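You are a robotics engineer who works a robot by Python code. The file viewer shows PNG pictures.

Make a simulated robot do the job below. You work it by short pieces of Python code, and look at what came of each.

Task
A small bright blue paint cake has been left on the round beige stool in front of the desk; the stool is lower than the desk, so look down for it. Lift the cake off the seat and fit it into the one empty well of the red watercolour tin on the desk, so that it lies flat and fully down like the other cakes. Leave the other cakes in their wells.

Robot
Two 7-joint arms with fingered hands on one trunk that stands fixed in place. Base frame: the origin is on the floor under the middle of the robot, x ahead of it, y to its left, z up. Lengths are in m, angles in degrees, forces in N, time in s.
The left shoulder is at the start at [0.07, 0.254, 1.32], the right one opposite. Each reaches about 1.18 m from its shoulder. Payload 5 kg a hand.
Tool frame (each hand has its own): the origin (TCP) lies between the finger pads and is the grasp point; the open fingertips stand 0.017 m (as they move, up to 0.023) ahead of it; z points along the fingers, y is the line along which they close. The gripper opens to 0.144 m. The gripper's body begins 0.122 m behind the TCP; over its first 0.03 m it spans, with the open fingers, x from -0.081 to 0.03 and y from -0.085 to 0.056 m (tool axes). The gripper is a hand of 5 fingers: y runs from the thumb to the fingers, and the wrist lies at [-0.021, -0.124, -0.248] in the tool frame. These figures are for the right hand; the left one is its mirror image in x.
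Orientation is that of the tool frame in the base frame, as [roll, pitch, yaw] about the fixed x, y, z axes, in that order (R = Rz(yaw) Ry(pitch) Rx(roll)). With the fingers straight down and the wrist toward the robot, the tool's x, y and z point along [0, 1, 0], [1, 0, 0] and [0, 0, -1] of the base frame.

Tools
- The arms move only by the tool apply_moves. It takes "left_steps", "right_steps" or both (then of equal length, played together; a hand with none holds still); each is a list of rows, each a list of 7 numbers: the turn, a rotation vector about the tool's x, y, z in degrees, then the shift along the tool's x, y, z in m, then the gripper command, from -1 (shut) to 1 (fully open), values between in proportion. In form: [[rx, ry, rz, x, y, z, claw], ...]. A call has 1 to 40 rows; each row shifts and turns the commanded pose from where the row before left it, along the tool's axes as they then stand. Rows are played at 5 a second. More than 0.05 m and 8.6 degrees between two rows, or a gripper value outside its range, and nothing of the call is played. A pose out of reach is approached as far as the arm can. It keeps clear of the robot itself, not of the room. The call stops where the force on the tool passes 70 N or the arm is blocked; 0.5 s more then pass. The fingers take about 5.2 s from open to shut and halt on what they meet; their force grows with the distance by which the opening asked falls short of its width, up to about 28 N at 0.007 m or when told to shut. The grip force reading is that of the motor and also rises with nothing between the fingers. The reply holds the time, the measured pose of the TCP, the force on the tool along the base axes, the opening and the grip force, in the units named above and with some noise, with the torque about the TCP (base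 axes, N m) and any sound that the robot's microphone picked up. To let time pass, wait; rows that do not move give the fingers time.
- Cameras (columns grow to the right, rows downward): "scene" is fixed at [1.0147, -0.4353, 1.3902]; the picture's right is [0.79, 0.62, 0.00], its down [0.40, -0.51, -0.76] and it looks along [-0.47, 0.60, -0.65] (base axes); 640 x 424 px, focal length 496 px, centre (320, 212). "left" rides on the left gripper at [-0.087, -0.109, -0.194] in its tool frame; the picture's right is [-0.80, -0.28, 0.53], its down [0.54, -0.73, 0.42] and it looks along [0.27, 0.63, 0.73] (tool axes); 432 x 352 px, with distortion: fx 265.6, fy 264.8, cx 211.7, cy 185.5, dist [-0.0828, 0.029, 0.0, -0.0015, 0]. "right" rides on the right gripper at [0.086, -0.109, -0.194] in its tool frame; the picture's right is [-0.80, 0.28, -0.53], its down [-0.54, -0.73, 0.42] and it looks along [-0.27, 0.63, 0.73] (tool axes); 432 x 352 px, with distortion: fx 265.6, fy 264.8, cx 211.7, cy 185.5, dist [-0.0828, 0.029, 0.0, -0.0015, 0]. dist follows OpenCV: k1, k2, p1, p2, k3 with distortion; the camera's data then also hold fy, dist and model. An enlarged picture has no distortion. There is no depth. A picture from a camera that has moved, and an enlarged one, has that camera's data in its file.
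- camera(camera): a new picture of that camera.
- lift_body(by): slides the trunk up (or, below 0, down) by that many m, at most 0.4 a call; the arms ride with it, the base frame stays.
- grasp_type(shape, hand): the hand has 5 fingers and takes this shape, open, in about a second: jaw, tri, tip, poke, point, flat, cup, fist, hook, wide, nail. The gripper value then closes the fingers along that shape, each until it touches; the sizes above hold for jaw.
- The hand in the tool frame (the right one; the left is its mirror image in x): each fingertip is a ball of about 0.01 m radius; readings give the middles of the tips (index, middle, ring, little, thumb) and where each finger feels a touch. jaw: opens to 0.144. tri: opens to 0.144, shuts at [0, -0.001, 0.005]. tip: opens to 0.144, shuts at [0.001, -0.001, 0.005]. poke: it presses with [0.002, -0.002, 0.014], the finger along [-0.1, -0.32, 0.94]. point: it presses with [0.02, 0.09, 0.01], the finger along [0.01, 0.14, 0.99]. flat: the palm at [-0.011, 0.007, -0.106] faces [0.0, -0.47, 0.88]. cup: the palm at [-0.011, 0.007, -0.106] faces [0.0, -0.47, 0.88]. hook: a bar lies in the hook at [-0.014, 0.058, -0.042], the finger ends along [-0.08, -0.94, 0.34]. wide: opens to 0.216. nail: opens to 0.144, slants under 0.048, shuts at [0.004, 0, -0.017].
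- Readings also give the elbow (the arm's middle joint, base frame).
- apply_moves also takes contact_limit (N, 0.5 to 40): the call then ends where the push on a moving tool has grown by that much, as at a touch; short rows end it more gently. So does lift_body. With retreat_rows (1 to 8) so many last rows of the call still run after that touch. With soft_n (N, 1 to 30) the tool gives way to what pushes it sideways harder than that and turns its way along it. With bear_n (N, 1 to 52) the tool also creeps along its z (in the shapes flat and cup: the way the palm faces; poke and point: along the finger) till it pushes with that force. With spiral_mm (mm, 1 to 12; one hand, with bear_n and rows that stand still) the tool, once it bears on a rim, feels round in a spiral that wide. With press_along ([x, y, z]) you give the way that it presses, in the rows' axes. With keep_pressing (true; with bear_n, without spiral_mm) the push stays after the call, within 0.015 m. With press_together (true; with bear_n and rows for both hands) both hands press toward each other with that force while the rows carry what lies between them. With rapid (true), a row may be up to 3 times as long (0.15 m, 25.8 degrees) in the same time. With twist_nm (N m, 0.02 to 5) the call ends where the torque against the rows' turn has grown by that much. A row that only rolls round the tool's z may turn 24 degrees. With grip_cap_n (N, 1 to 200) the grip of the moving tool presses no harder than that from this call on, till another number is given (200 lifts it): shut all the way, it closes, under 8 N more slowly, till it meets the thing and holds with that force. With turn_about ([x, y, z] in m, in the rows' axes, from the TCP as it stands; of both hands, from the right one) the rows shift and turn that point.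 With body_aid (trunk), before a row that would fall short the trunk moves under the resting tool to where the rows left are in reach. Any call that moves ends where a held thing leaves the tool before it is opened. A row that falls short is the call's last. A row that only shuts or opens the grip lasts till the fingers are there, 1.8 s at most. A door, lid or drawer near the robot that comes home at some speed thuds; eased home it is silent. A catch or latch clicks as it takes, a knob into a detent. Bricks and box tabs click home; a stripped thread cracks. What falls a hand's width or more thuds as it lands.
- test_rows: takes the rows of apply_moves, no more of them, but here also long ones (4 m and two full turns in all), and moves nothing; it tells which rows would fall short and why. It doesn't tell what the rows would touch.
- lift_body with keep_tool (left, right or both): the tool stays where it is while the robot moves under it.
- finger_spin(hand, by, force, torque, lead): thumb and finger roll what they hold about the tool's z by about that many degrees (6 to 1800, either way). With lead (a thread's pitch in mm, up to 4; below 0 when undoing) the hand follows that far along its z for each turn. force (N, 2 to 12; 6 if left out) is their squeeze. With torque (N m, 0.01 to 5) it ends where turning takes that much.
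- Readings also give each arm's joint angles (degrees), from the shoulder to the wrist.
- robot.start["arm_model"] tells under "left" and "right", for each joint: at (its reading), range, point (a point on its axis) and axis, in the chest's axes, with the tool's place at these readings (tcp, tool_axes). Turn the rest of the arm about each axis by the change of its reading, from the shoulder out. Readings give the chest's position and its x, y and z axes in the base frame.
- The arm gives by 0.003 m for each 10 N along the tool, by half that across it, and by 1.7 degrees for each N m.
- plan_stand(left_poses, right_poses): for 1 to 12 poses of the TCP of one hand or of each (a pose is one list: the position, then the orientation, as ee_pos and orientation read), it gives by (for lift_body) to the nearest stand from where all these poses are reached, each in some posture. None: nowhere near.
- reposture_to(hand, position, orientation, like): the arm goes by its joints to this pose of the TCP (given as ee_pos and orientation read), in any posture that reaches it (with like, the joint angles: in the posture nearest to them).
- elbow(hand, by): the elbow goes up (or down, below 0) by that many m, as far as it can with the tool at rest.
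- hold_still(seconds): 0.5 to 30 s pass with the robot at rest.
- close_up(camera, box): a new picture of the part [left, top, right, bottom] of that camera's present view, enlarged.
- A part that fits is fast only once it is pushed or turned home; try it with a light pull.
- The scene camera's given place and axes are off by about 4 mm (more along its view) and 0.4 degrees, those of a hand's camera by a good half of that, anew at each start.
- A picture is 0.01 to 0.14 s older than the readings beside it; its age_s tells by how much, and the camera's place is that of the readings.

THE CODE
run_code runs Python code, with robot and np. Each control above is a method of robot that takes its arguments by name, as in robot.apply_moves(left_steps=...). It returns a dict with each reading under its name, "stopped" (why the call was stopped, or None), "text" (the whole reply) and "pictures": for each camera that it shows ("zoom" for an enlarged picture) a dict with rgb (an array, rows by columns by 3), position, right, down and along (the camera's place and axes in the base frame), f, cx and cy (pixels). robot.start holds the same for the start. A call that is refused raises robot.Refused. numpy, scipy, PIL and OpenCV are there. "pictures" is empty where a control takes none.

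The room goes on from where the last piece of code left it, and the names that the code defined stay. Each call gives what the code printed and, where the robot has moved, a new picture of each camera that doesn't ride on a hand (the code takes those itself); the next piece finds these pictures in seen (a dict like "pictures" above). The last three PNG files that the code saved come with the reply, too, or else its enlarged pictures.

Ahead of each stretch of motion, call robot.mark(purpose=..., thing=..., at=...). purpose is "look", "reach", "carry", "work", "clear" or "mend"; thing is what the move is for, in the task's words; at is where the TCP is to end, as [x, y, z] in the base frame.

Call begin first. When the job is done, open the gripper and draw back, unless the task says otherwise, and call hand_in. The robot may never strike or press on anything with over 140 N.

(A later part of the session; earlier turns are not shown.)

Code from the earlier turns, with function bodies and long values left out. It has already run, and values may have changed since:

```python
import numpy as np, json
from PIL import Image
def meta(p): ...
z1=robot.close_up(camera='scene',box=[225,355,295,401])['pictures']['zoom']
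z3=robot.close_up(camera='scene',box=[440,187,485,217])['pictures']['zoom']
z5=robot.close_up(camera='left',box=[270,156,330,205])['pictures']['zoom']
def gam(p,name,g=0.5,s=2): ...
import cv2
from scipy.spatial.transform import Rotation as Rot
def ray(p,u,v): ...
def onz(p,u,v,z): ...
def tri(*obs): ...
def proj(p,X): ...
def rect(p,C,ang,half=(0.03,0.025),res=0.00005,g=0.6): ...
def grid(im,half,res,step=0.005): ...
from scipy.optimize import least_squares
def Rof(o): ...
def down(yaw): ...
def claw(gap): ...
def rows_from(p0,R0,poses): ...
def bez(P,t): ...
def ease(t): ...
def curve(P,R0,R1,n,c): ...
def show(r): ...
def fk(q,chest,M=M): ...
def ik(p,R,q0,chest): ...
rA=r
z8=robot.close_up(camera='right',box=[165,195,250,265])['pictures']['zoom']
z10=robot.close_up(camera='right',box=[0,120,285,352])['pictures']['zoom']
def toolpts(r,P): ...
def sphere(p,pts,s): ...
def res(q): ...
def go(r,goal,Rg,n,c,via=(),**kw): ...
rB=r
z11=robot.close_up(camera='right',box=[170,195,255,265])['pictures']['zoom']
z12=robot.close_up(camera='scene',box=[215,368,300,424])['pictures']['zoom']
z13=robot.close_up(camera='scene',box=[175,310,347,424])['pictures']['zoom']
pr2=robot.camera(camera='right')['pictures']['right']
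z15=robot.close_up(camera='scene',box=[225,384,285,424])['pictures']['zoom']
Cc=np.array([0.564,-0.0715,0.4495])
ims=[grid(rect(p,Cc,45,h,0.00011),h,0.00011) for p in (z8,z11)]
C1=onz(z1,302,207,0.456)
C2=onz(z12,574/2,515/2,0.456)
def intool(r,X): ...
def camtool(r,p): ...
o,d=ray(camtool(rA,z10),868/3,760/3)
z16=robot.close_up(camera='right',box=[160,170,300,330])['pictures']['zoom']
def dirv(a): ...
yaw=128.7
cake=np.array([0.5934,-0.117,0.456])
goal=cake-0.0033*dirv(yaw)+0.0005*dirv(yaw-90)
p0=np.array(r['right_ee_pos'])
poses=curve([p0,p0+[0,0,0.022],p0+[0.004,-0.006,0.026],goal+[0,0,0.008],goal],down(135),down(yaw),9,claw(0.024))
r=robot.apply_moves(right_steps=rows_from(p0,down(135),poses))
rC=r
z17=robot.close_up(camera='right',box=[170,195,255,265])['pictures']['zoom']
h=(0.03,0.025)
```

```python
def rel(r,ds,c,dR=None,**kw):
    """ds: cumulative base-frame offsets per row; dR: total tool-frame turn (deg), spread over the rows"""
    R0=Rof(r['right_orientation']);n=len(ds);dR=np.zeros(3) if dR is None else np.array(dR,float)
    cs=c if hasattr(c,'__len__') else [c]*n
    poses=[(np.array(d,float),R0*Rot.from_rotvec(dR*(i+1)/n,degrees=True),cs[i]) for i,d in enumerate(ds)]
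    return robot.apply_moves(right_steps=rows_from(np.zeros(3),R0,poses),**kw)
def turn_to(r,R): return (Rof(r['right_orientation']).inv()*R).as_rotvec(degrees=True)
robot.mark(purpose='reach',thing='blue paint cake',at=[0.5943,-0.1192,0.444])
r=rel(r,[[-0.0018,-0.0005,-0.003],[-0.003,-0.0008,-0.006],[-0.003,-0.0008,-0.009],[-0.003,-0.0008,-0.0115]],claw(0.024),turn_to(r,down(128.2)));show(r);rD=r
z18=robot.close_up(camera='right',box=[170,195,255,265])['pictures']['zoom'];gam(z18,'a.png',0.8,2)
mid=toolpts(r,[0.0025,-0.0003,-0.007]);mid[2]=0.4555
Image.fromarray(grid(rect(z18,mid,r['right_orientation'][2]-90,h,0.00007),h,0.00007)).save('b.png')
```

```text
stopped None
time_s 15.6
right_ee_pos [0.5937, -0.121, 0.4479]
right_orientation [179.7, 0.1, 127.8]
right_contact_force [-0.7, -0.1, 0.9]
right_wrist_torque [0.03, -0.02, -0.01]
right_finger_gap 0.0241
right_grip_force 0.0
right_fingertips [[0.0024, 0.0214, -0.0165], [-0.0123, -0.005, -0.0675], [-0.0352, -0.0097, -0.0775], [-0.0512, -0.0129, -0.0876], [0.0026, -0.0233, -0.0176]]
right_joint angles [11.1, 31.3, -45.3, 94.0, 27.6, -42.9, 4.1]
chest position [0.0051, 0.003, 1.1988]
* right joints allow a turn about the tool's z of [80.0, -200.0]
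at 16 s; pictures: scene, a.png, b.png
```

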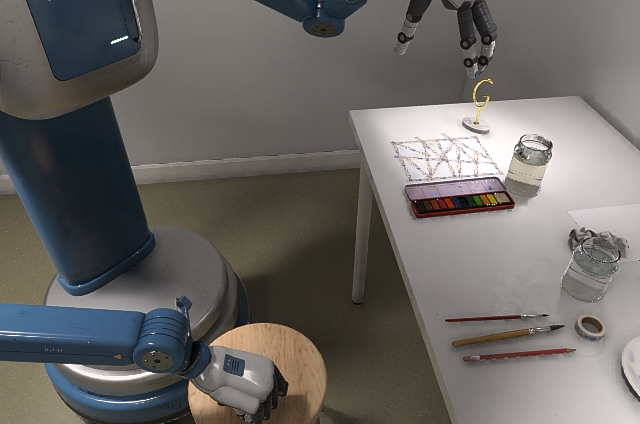

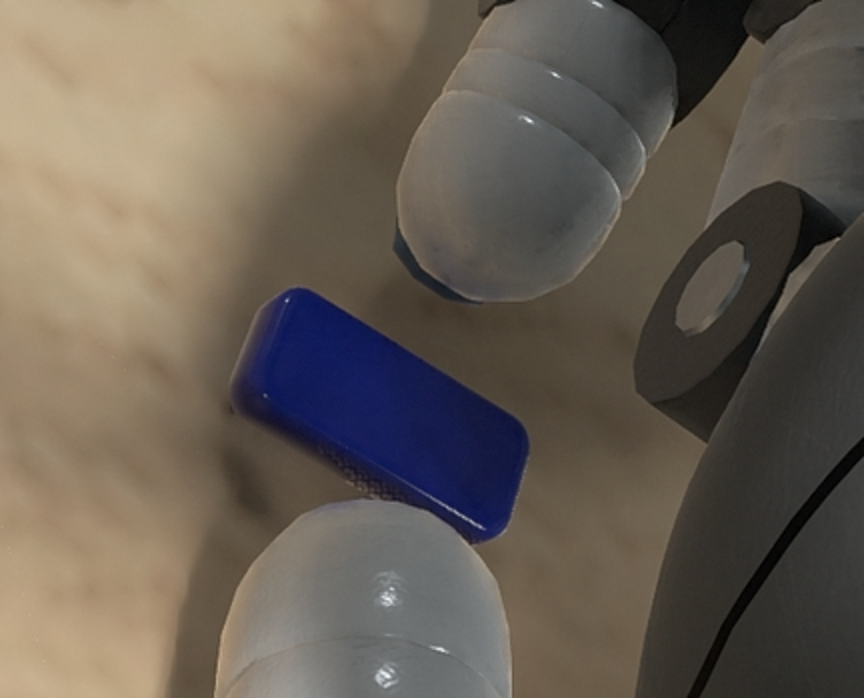

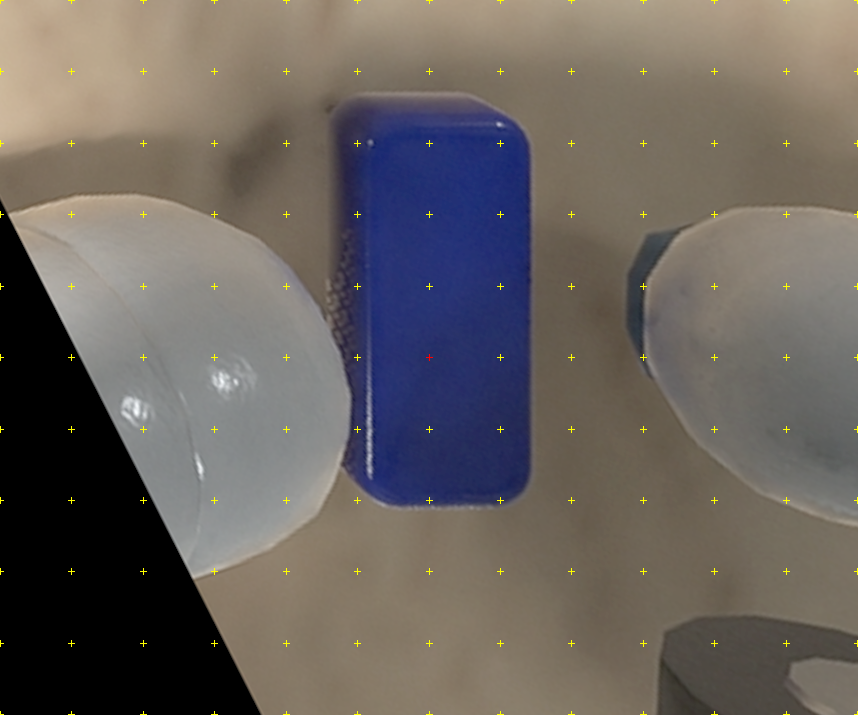

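```python
c=claw(0.024)
r=robot.apply_moves(right_steps=[[0,0,0,0.0022,0.0005,0.001,c]])
r=robot.apply_moves(right_steps=[[0,0,0,0,0,0,c]]*4,bear_n=3);show(r)
z19=robot.close_up(camera='right',box=[170,195,255,265])['pictures']['zoom'];gam(z19,'a.png',0.8,2)
def bluemask(im):
    a=im.astype(int);return (a[...,2]-a[...,0]>30)&(a[...,2]-a[...,1]>30)
m=bluemask(z19['rgb']);print(m.sum(),np.argwhere(m).mean(0))
if m.sum()>5000:
    r=robot.apply_moves(right_steps=[[0,0,0,0,0,0,-1]]*4,bear_n=3,grip_cap_n=5);show(r)
    z20=robot.close_up(camera='right',box=[170,195,255,265])['pictures']['zoom'];gam(z20,'b.png',0.8,2)
rE=r
```

```text
stopped None
time_s 17.2
right_ee_pos [0.5932, -0.117, 0.4444]
right_orientation [179.6, 0.0, 127.8]
right_contact_force [1.3, -0.6, 1.8]
right_wrist_torque [0.07, -0.03, -0.03]
right_finger_gap 0.024
right_grip_force 0.0
right_fingertips [[0.0024, 0.0214, -0.0165], [-0.0123, -0.005, -0.0675], [-0.0352, -0.0097, -0.0775], [-0.0512, -0.0129, -0.0876], [0.0026, -0.0233, -0.0176]]
right_joint angles [11.0, 30.9, -45.4, 93.4, 27.2, -42.4, 4.0]
chest position [0.005, 0.003, 1.1989]
* left_mean force [0.2, 0.07, 0.15]
* right_mean force [-0.03, -0.25, -0.05]
* right_touch [[0.0085, 0.0169, -0.005], None, None, None, None]
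* right joints allow a turn about the tool's z of [80.0, -190.0]
8042 [208.9394 212.9621]
stopped None
time_s 19.3
right_ee_pos [0.5929, -0.1171, 0.4446]
right_orientation [179.7, 0.0, 127.8]
right_contact_force [0.7, 0.9, 3.5]
right_wrist_torque [0.05, 0.02, 0.0]
right_finger_gap 0.0047
right_grip_force 5.0
right_fingertips [[0.005, 0.0122, -0.0153], [-0.0121, -0.0051, -0.0789], [-0.0348, -0.0091, -0.0891], [-0.0521, -0.0089, -0.0973], [0.0039, -0.0161, -0.0177]]
right_joint angles [11.0, 30.9, -45.4, 93.5, 27.2, -42.5, 4.1]
chest position [0.0048, 0.003, 1.1988]
* left_mean force [0.01, 0.01, 0.18]
* right_mean force [0.36, 0.61, 2.65]
* right_touch [[0.0029, 0.0049, -0.0071], None, None, None, [-0.0007, -0.0078, -0.0076]]
* right joints allow a turn about the tool's z of [80.0, -190.0]
at 19 s; pictures: scene, a.png, b.png
```

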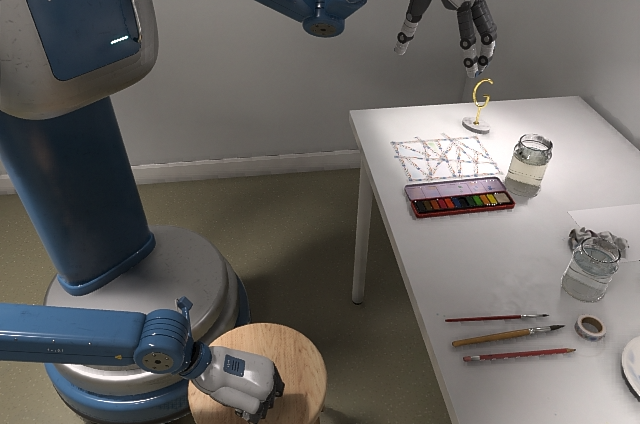

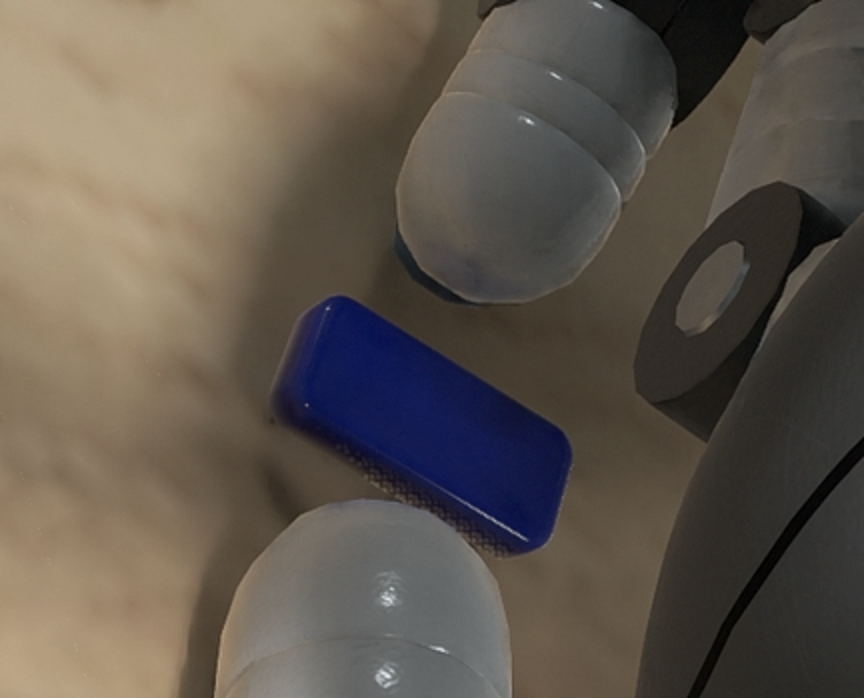

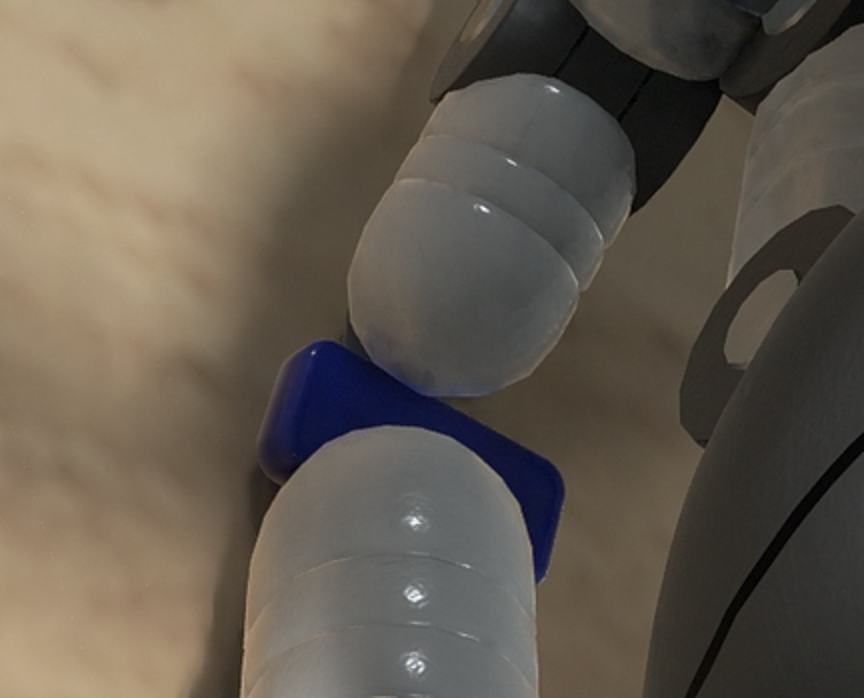

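```python
robot.mark(purpose='carry',thing='blue paint cake',at=[0.769,0.365,0.742])
r=robot.apply_moves(right_steps=[[0,0,0,0,0,-0.008,-1]]*5);show(r);rF=r
z21=robot.close_up(camera='right',box=[170,195,255,265])['pictures']['zoom'];gam(z21,'a.png',0.8,2)
def toolrect(r,p,zt,C=(0.003,-0.001),h=(0.025,0.022),res=0.00007,g=0.6):
    q=camtool(r,p);F=np.diag([1,-1,-1.])
    q={**q,**{k:F@q[k] for k in ('position','right','down','along')}}
    return grid(rect(q,[C[0],-C[1],-zt],-90,h,res,g),h,res)
Image.fromarray(np.hstack([toolrect(rE,z20,-0.011),toolrect(rF,z21,-0.011)])).save('b.png')
zs0=robot.close_up(camera='scene',box=[400,165,520,245])['pictures']['zoom'];gam(zs0,'c.png',0.7)
zl0=robot.close_up(camera='left',box=[264,151,336,210])['pictures']['zoom']
```

```text
stopped None
time_s 20.9
right_ee_pos [0.5927, -0.118, 0.482]
right_orientation [179.7, 0.1, 127.8]
right_contact_force [0.2, 0.1, 0.4]
right_wrist_torque [0.04, 0.01, 0.0]
right_finger_gap 0.0047
right_grip_force 4.7
right_fingertips [[0.005, 0.0122, -0.0153], [-0.0121, -0.0042, -0.0811], [-0.035, -0.0076, -0.0914], [-0.0522, -0.0086, -0.0978], [0.0039, -0.0161, -0.0177]]
right_joint angles [11.2, 32.5, -44.4, 98.8, 27.4, -46.9, 5.7]
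chest position [0.0051, 0.0029, 1.1988]
* right_touch [[-0.0012, 0.0035, -0.0077], None, None, None, [-0.0014, -0.0079, -0.0068]]
* right joints allow a turn about the tool's z of [90.0, -200.0]
at 21 s; pictures: scene, a.png, b.png, c.png
```

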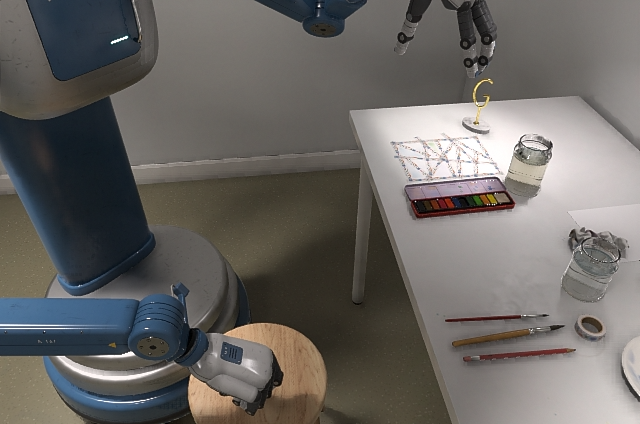

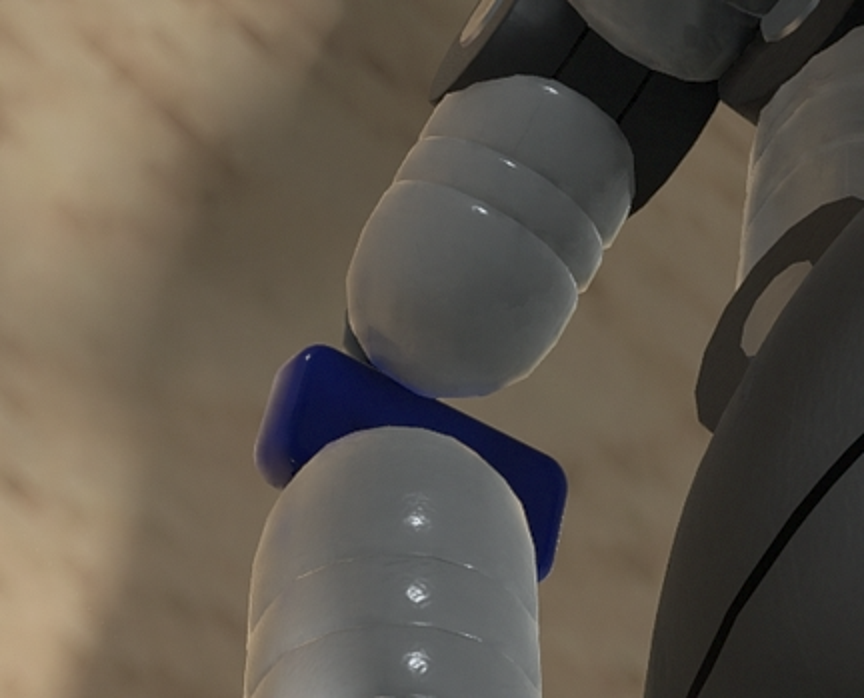

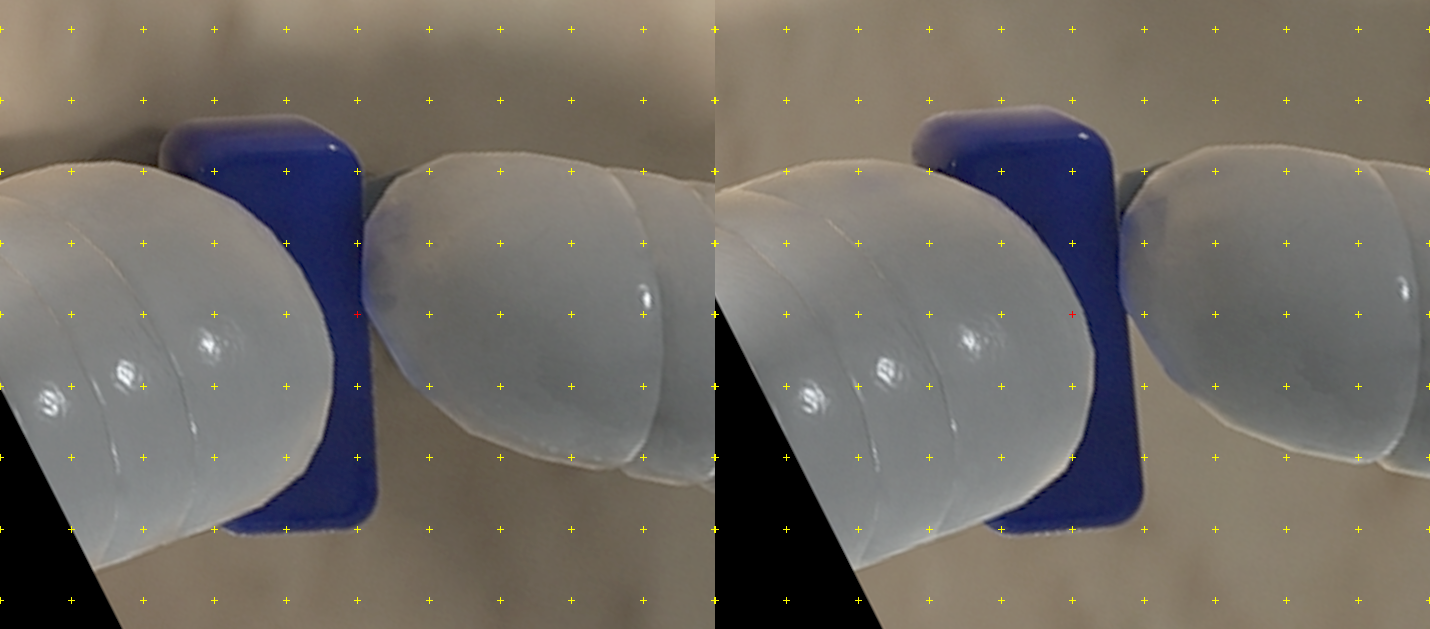

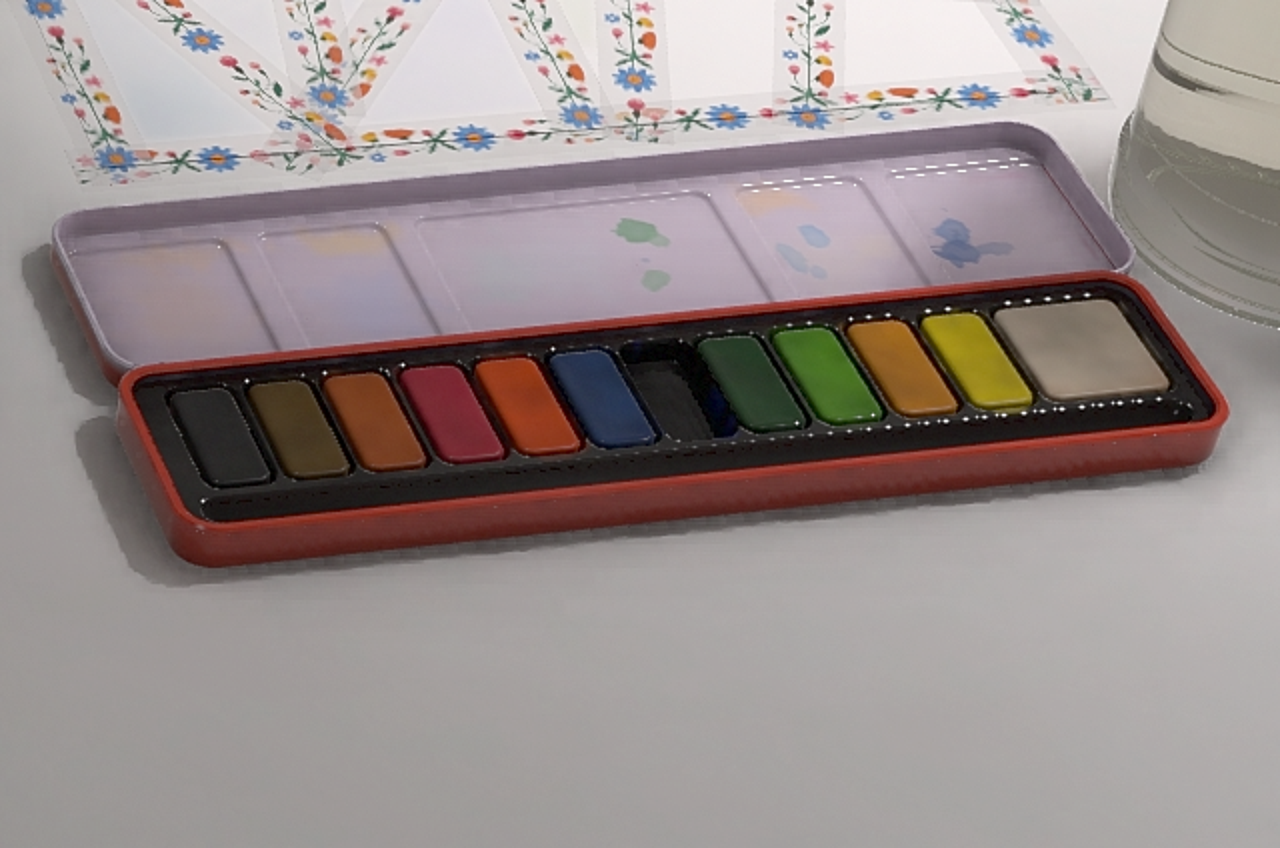

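```python
for rr,p in [(rA,z8),(rB,z11),(rC,z17),(rD,z18),(rE,z20),(rF,z21)]:
    q=camtool(rr,p);print(q['position'],q['along'],q['right'])
p0=np.array(r['right_ee_pos']);R0=Rof(r['right_orientation'])
goal=np.array([0.770,0.365,0.772])
poses=curve([p0,[0.593,-0.118,0.80],[0.60,-0.02,0.92],[0.755,0.335,0.84],goal],R0,down(134.5),32,-1)
print([(round(p[0]+p[1],2),round(p[2],3)) for p,_,_ in poses[10:]])
rows=rows_from(p0,R0,poses);print(max(np.linalg.norm(x[3:6]) for x in rows))
t=robot.test_rows(right_steps=rows)['text'];print(t)
if t.startswith('every'):
    r=robot.apply_moves(right_steps=rows);show(r);rG=r
    z22=robot.close_up(camera='right',box=[145,185,265,283])['pictures']['zoom'];gam(z22,'a.png',0.6,3)
    z23=robot.close_up(camera='left',box=[235,130,375,244])['pictures']['zoom'];gam(z23,'b.png',0.6,2)
    z24=robot.close_up(camera='scene',box=[410,155,516,225])['pictures']['zoom'];gam(z24,'c.png',0.6,2)
```

```text
[ 0.0863 -0.1077 -0.1945] [-0.2695  0.6247  0.7328] [-0.7974  0.282  -0.5336]
[ 0.0859 -0.1089 -0.1939] [-0.2689  0.629   0.7295] [-0.796   0.2814 -0.536 ]
[ 0.0856 -0.1095 -0.1937] [-0.2699  0.6252  0.7324] [-0.7969  0.282  -0.5343]
[ 0.0878 -0.109  -0.1936] [-0.2653  0.6273  0.7323] [-0.7968  0.2849 -0.5328]
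[ 0.0867 -0.1107 -0.1927] [-0.2679  0.6268  0.7317] [-0.7953  0.2847 -0.5352]
[ 0.087  -0.1083 -0.1939] [-0.2658  0.6271  0.7321] [-0.7969  0.2845 -0.5329]
[(np.float64(0.54), np.float64(0.742)), (np.float64(0.56), np.float64(0.767)), (np.float64(0.59), np.float64(0.79)), (np.float64(0.63), np.float64(0.808)), (np.float64(0.67), np.float64(0.823)), (np.float64(0.71), np.float64(0.833)), (np.float64(0.75), np.float64(0.84)), (np.float64(0.8), np.float64(0.843)), (np.float64(0.85), np.float64(0.843)), (np.float64(0.9), np.float64(0.841)), (np.float64(0.94), np.float64(0.836)), (np.float64(0.98), np.float64(0.829)), (np.float64(1.02), np.float64(0.821)), (np.float64(1.05), np.float64(0.813)), (np.float64(1.08), np.float64(0.805)), (np.float64(1.1), np.float64(0.797)), (np.float64(1.11), np.float64(0.79)), (np.float64(1.12), np.float64(0.784)), (np.float64(1.13), np.float64(0.779)), (np.float64(1.13), np.float64(0.775)), (np.float64(1.13), np.float64(0.773)), (np.float64(1.14), np.float64(0.772))]
0.037014771902165844
every row is in reach
right fingertips at the last pose, as now bent (base frame): [[0.775, 0.377, 0.787], [0.776, 0.354, 0.853], [0.79, 0.335, 0.863], [0.8, 0.322, 0.87], [0.757, 0.356, 0.79]]
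stopped None
time_s 28.5
right_ee_pos [0.7686, 0.3658, 0.7722]
right_orientation [-180.0, -0.2, 134.5]
right_contact_force [0.3, 0.2, -0.5]
right_wrist_torque [-0.01, -0.02, -0.01]
right_finger_gap 0.0049
right_grip_force 5.0
right_fingertips [[0.0049, 0.0104, -0.0161], [-0.0121, -0.0042, -0.0811], [-0.035, -0.0076, -0.0914], [-0.0522, -0.0086, -0.0978], [0.004, -0.016, -0.0168]]
right_joint angles [70.7, -11.3, -83.9, 57.2, 51.6, -54.0, 29.2]
chest position [0.0065, 0.0035, 1.1996]
* right_touch [[-0.0014, 0.004, -0.0074], None, None, None, [-0.0015, -0.0071, -0.0068]]
* right joints allow a turn about the tool's z of [40.0, -40.0]
at 28 s; pictures: scene, a.png, b.png, c.png
```

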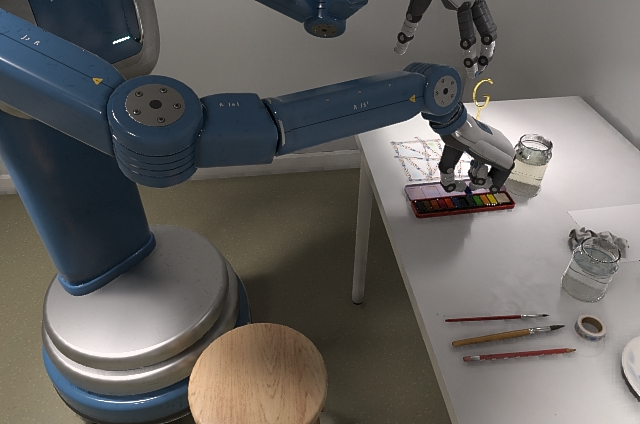

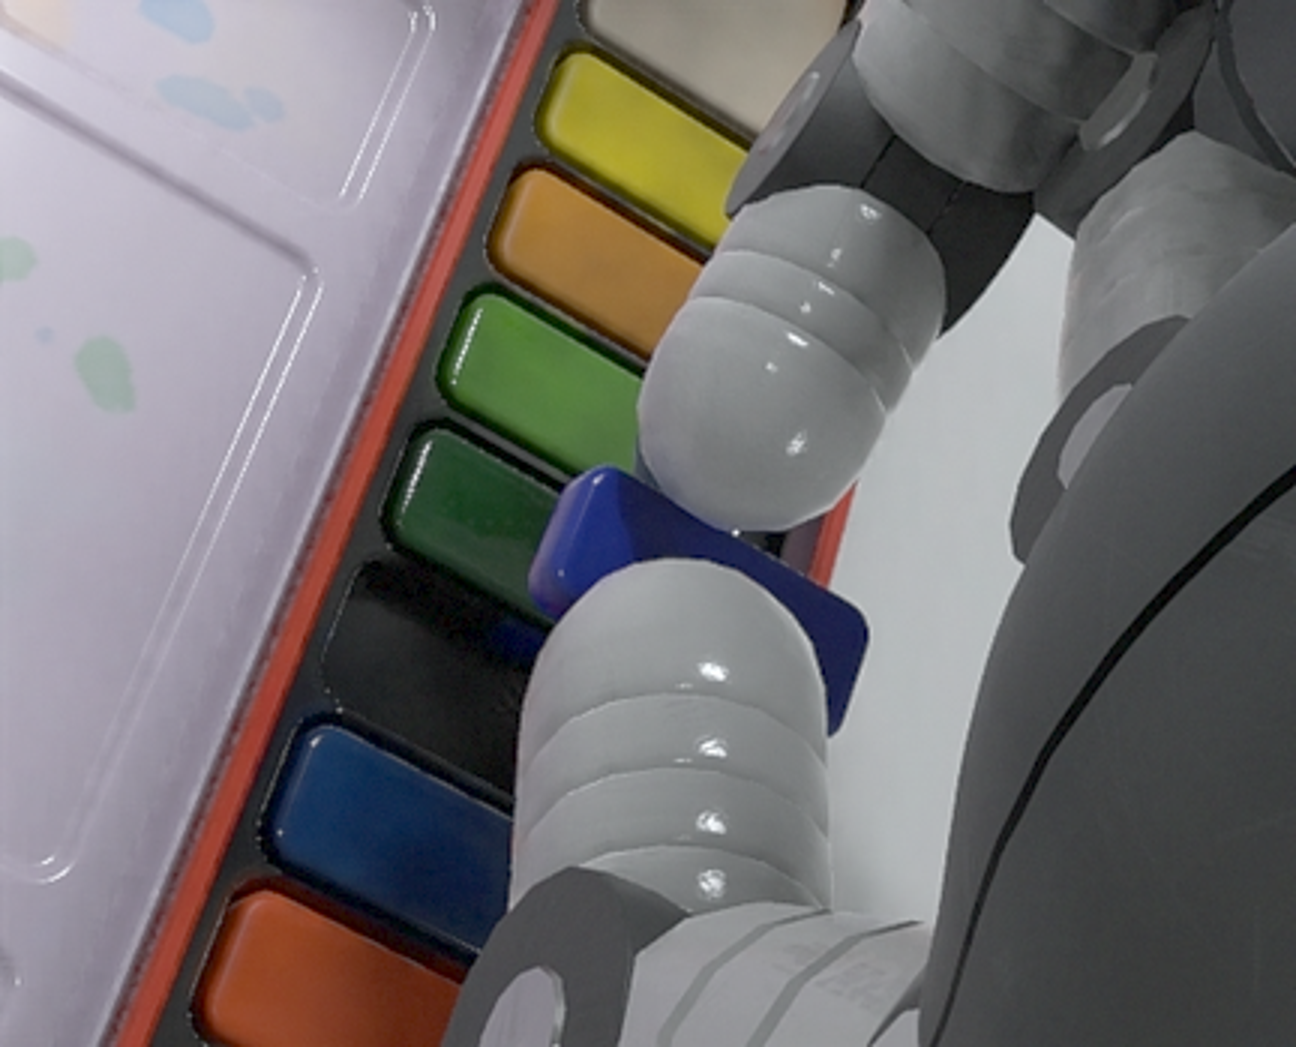

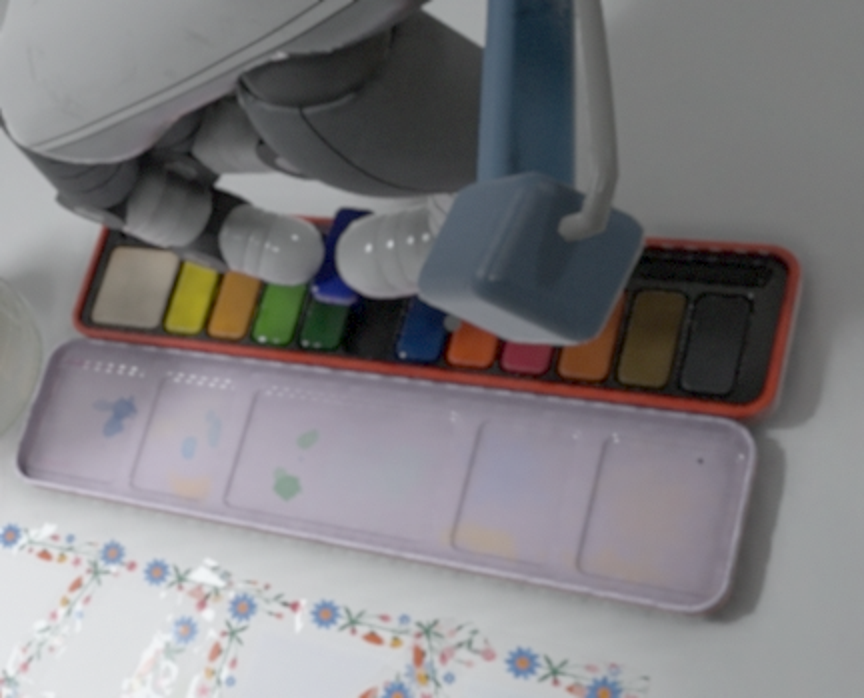

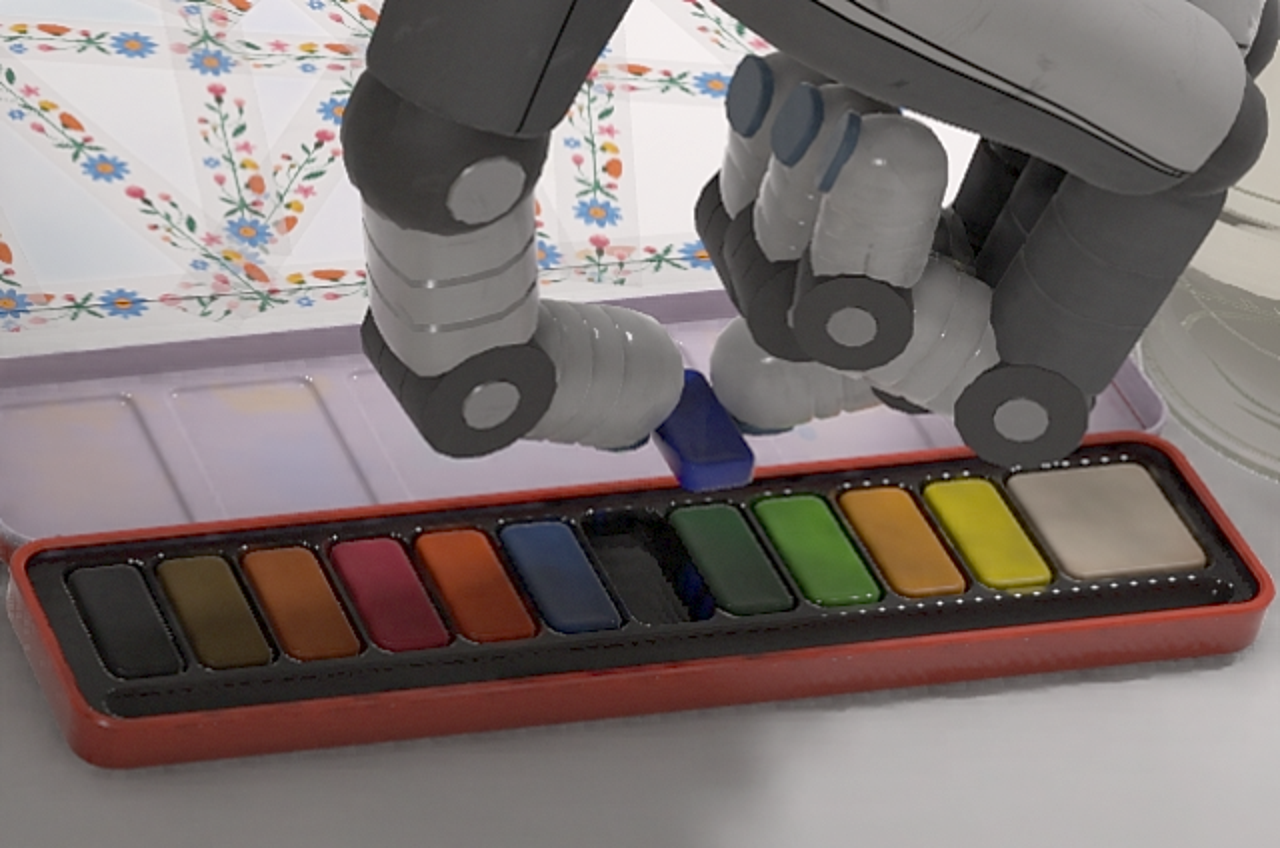

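```python
zs=robot.close_up(camera='scene',box=[432,175,498,219])['pictures']['zoom']
zr=robot.close_up(camera='right',box=[162,212,244,279])['pictures']['zoom']
zl=robot.close_up(camera='left',box=[264,151,336,210])['pictures']['zoom']
print('spot',tri((z22,105/3,375/3),(z3,611/2,124/2)),tri((z22,105/3,375/3),(z3,611/2,124/2),(z5,236/2,660/2)))
W0=np.array([0.767,0.366,0.7465]);h=(0.07,0.021)
Image.fromarray(np.vstack([grid(rect(p,W0,47,h,0.0001,0.5),h,0.0001) for p in (z24,z22,zl0)])).save('a.png')
gam(zs,'b.png',0.5,2);gam(zr,'c.png',0.5,3)
```

```text
spot (array([0.7434, 0.4027, 0.7379]), [0.0015, 0.0015]) (array([0.7451, 0.4045, 0.7386]), [0.001, 0.004, 0.005])
at 28 s; pictures: a.png, b.png, c.png
```

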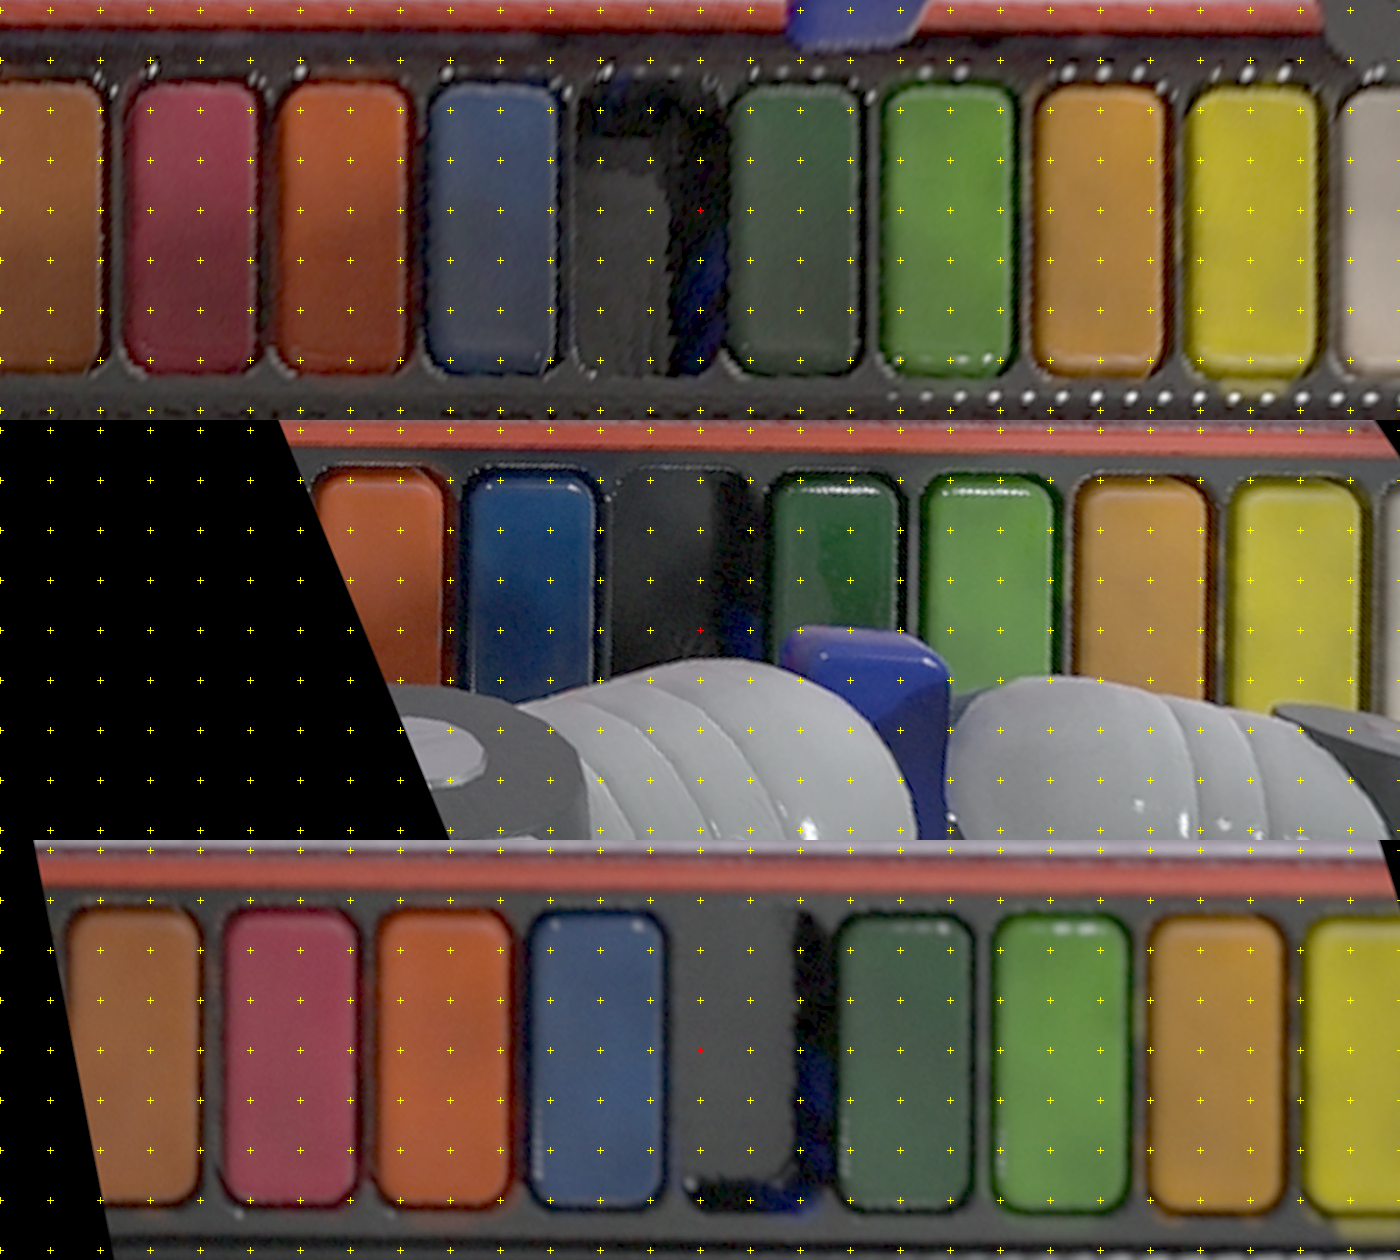

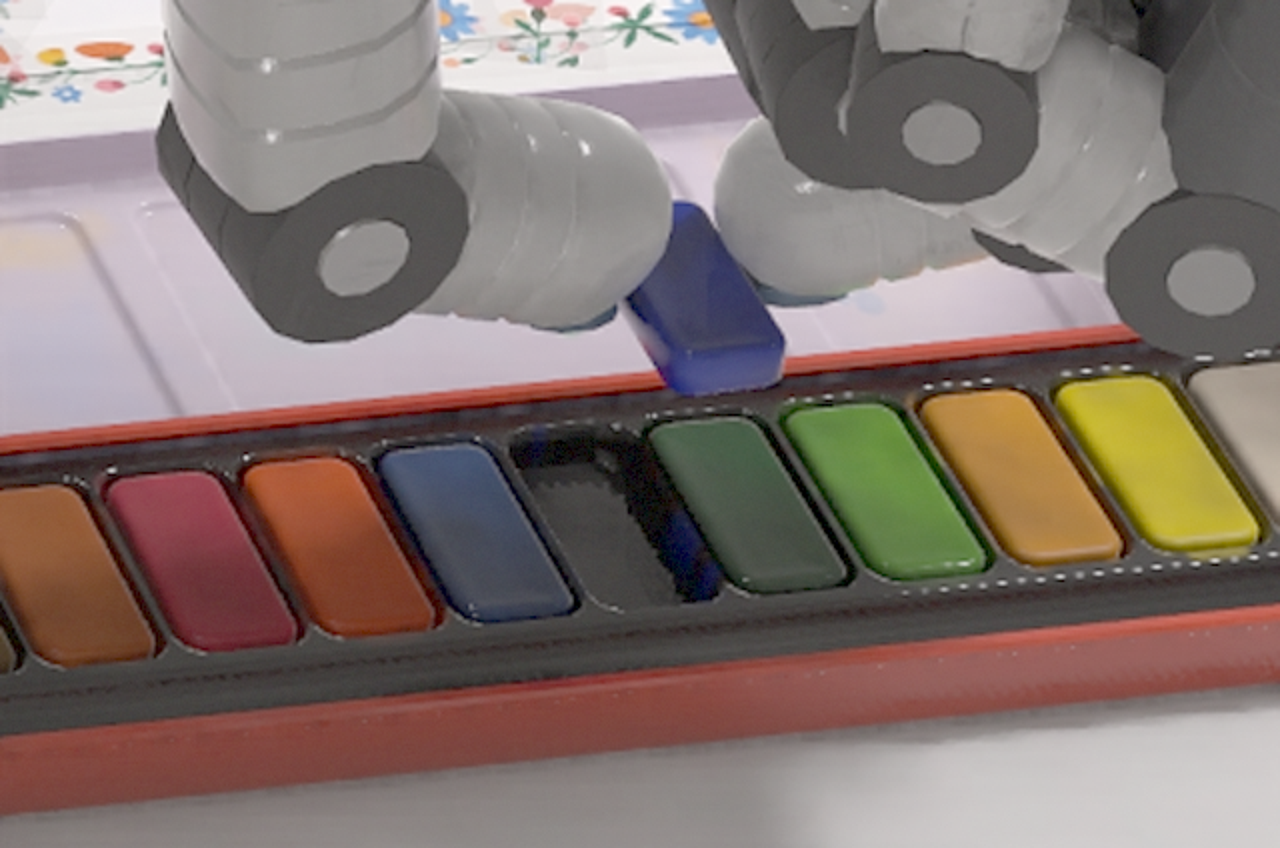

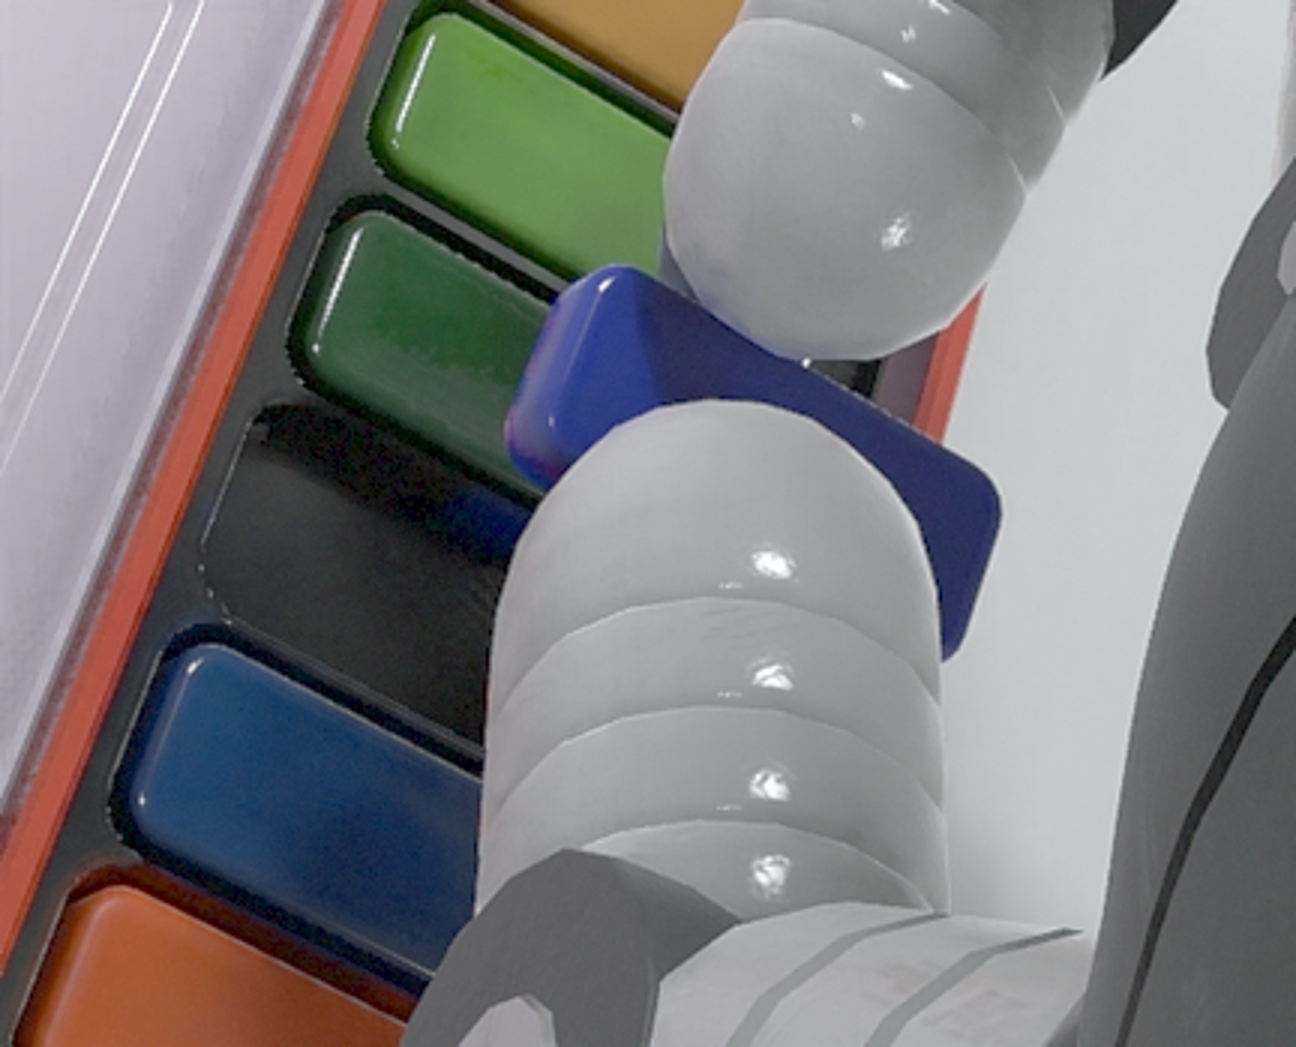

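```python
from scipy.spatial import ConvexHull
def rrect(W,L,rc,n=7):
    P=[]
    for k,(sx,sy) in enumerate([(1,1),(-1,1),(-1,-1),(1,-1)]):
        for a in np.linspace(0,np.pi/2,n)+k*np.pi/2:
            P.append([sx*(W/2-rc)+rc*np.cos(a),sy*(L/2-rc)+rc*np.sin(a)])
    return np.array(P)
def model(W,L,H,rc,b,b2=None):
    b2=b if b2 is None else b2;P=[]
    for a in np.linspace(0,np.pi/2,4):
        for bb,z in ((b,H-b+b*np.sin(a)),(b2,b2-b2*np.sin(a))):
            i=bb*(1-np.cos(a));q=rrect(W-2*i,L-2*i,max(rc-i,1e-2));P.append(np.c_[q,np.full(len(q),z)])
    return np.vstack(P)/1000
def sd(p,X,pts,s):
    uv=proj(p,X);eq=ConvexHull(uv).equations;q=(np.array(pts,float)+0.5)/s-0.5
    mm=np.linalg.norm(X.mean(0)-p['position'])/p['f']*1000
    return (q@eq[:,:2].T+eq[:,2]).max(1)*mm
S19=[(335,295),(352,299),(450,358),(560,428),(571,452),(565,490),(552,535),(535,551),(508,557),(400,499),(285,428),(272,405),(280,365),(298,318),(315,304)]
S18=[(297,288),(312,292),(410,352),(517,417),(528,442),(520,490),(508,527),(487,541),(240,414),(230,392),(240,355),(258,310),(275,296),(300,452)]
S1=[(274,165),(276,210),(278,258),(283,269),(300,271),(322,269),(331,260),(330,210),(328,160),(320,151),(300,152),(281,154)]
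def res(q):
    m=model(*q[:5]);out=[]
    for i,(p,pts,s) in enumerate([(z19,S19,2),(z18,S18,2),(z1,S1,1)]):
        x,y,a=q[5+3*i:8+3*i]
        out+=list(sd(p,Rot.from_euler('z',a,degrees=True).apply(m)+[x/1000,y/1000,0.4495],pts,s))
    return out+[(q[4]-0.9)*0.3]
s=least_squares(res,[12.2,28,6,2.5,0.9,592,-116,38,592,-116,38,569,-73.7,45],diff_step=1e-5);print(s.x,np.std(s.fun));dims=s.x[:5]
def tinframe(p,off,ang):
    O=W0+off[0]/1000*dirv(47)+off[1]/1000*dirv(137);R=Rot.from_euler('z',-ang,degrees=True)
    q=dict(p);q['position']=R.apply(p['position']-O)
    for k in ('right','down','along'): q[k]=R.apply(p[k])
    return q
def posed(q): return Rot.from_rotvec(q[3:6],degrees=True).apply(model(*dims))+np.array(q[:3])/1000
def overlay(p,q,s,name,g=0.5):
    im=(255*(p['rgb']/255.)**g).astype(np.uint8);im=cv2.resize(im,None,fx=s,fy=s,interpolation=cv2.INTER_CUBIC)
    def poly(uv,c): cv2.polylines(im,[np.round(((uv+0.5)*s-0.5)*16).astype(np.int32)],True,c,1,cv2.LINE_AA,4)
    for k in range(-3,4):
        w=rrect(14.3,30.3,3.3)+[k*15.2,0];poly(proj(p,np.c_[w,np.zeros(len(w))]/1000),(255,255,0))
    if q is not None:
        uv=proj(p,posed(q));poly(uv[ConvexHull(uv).vertices],(0,255,255))
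    Image.fromarray(im).save(name)
Sr=[(617,264),(640,270),(700,304),(830,381),(900,422),(975,466),(995,487),(1002,515),(985,580),(962,645),(948,659),(540,489),(515,466),(503,430),(520,378),(552,305),(575,283),(597,269)]
Ss=[(685,200),(700,206),(730,252),(775,320),(785,342),(783,370),(770,386),(730,391),(690,394),(670,387),(650,357),(625,313)]
print(zr['position'],z22['position'])
ts=tinframe(zs,(-5.6,-1.45),47.0);tr=tinframe(zr,(-1.75,1.0),46.4)
s=least_squares(lambda q:np.r_[sd(tr,posed(q),Sr,3),sd(ts,posed(q),Ss,2)],[0.1,0.1,30,1,1,1],diff_step=1e-4);print(s.x,np.round(s.fun,2));qG=s.x
overlay(ts,qG,2,'a.png');overlay(tr,qG,3,'b.png');overlay(tinframe(zl,(5.1,-1.1),46.5),qG,2,'c.png')
```

```text
[  12.2964   28.1789    4.8361    3.0112    0.9668  591.5922 -116.838
   38.1294  592.0386 -115.9281   38.3688  567.8581  -72.6636   45.468 ] 0.08369751332365945
[0.6321 0.3503 0.9659] [0.6321 0.3503 0.9659]
[ 1.0692 -3.4542 29.2793 -3.6991 -5.7236 -1.8279] [ 0.16  0.08  0.06 -0.08 -0.13 -0.14  0.03  0.13  0.28  0.34  0.31  0.38
  0.28  0.31  0.27  0.21  0.08  0.15  0.16  0.2  -0.01  0.1  -0.01  0.09
  0.38  0.1  -0.11 -0.04 -0.08 -0.31]
at 28 s; pictures: a.png, b.png, c.png
```

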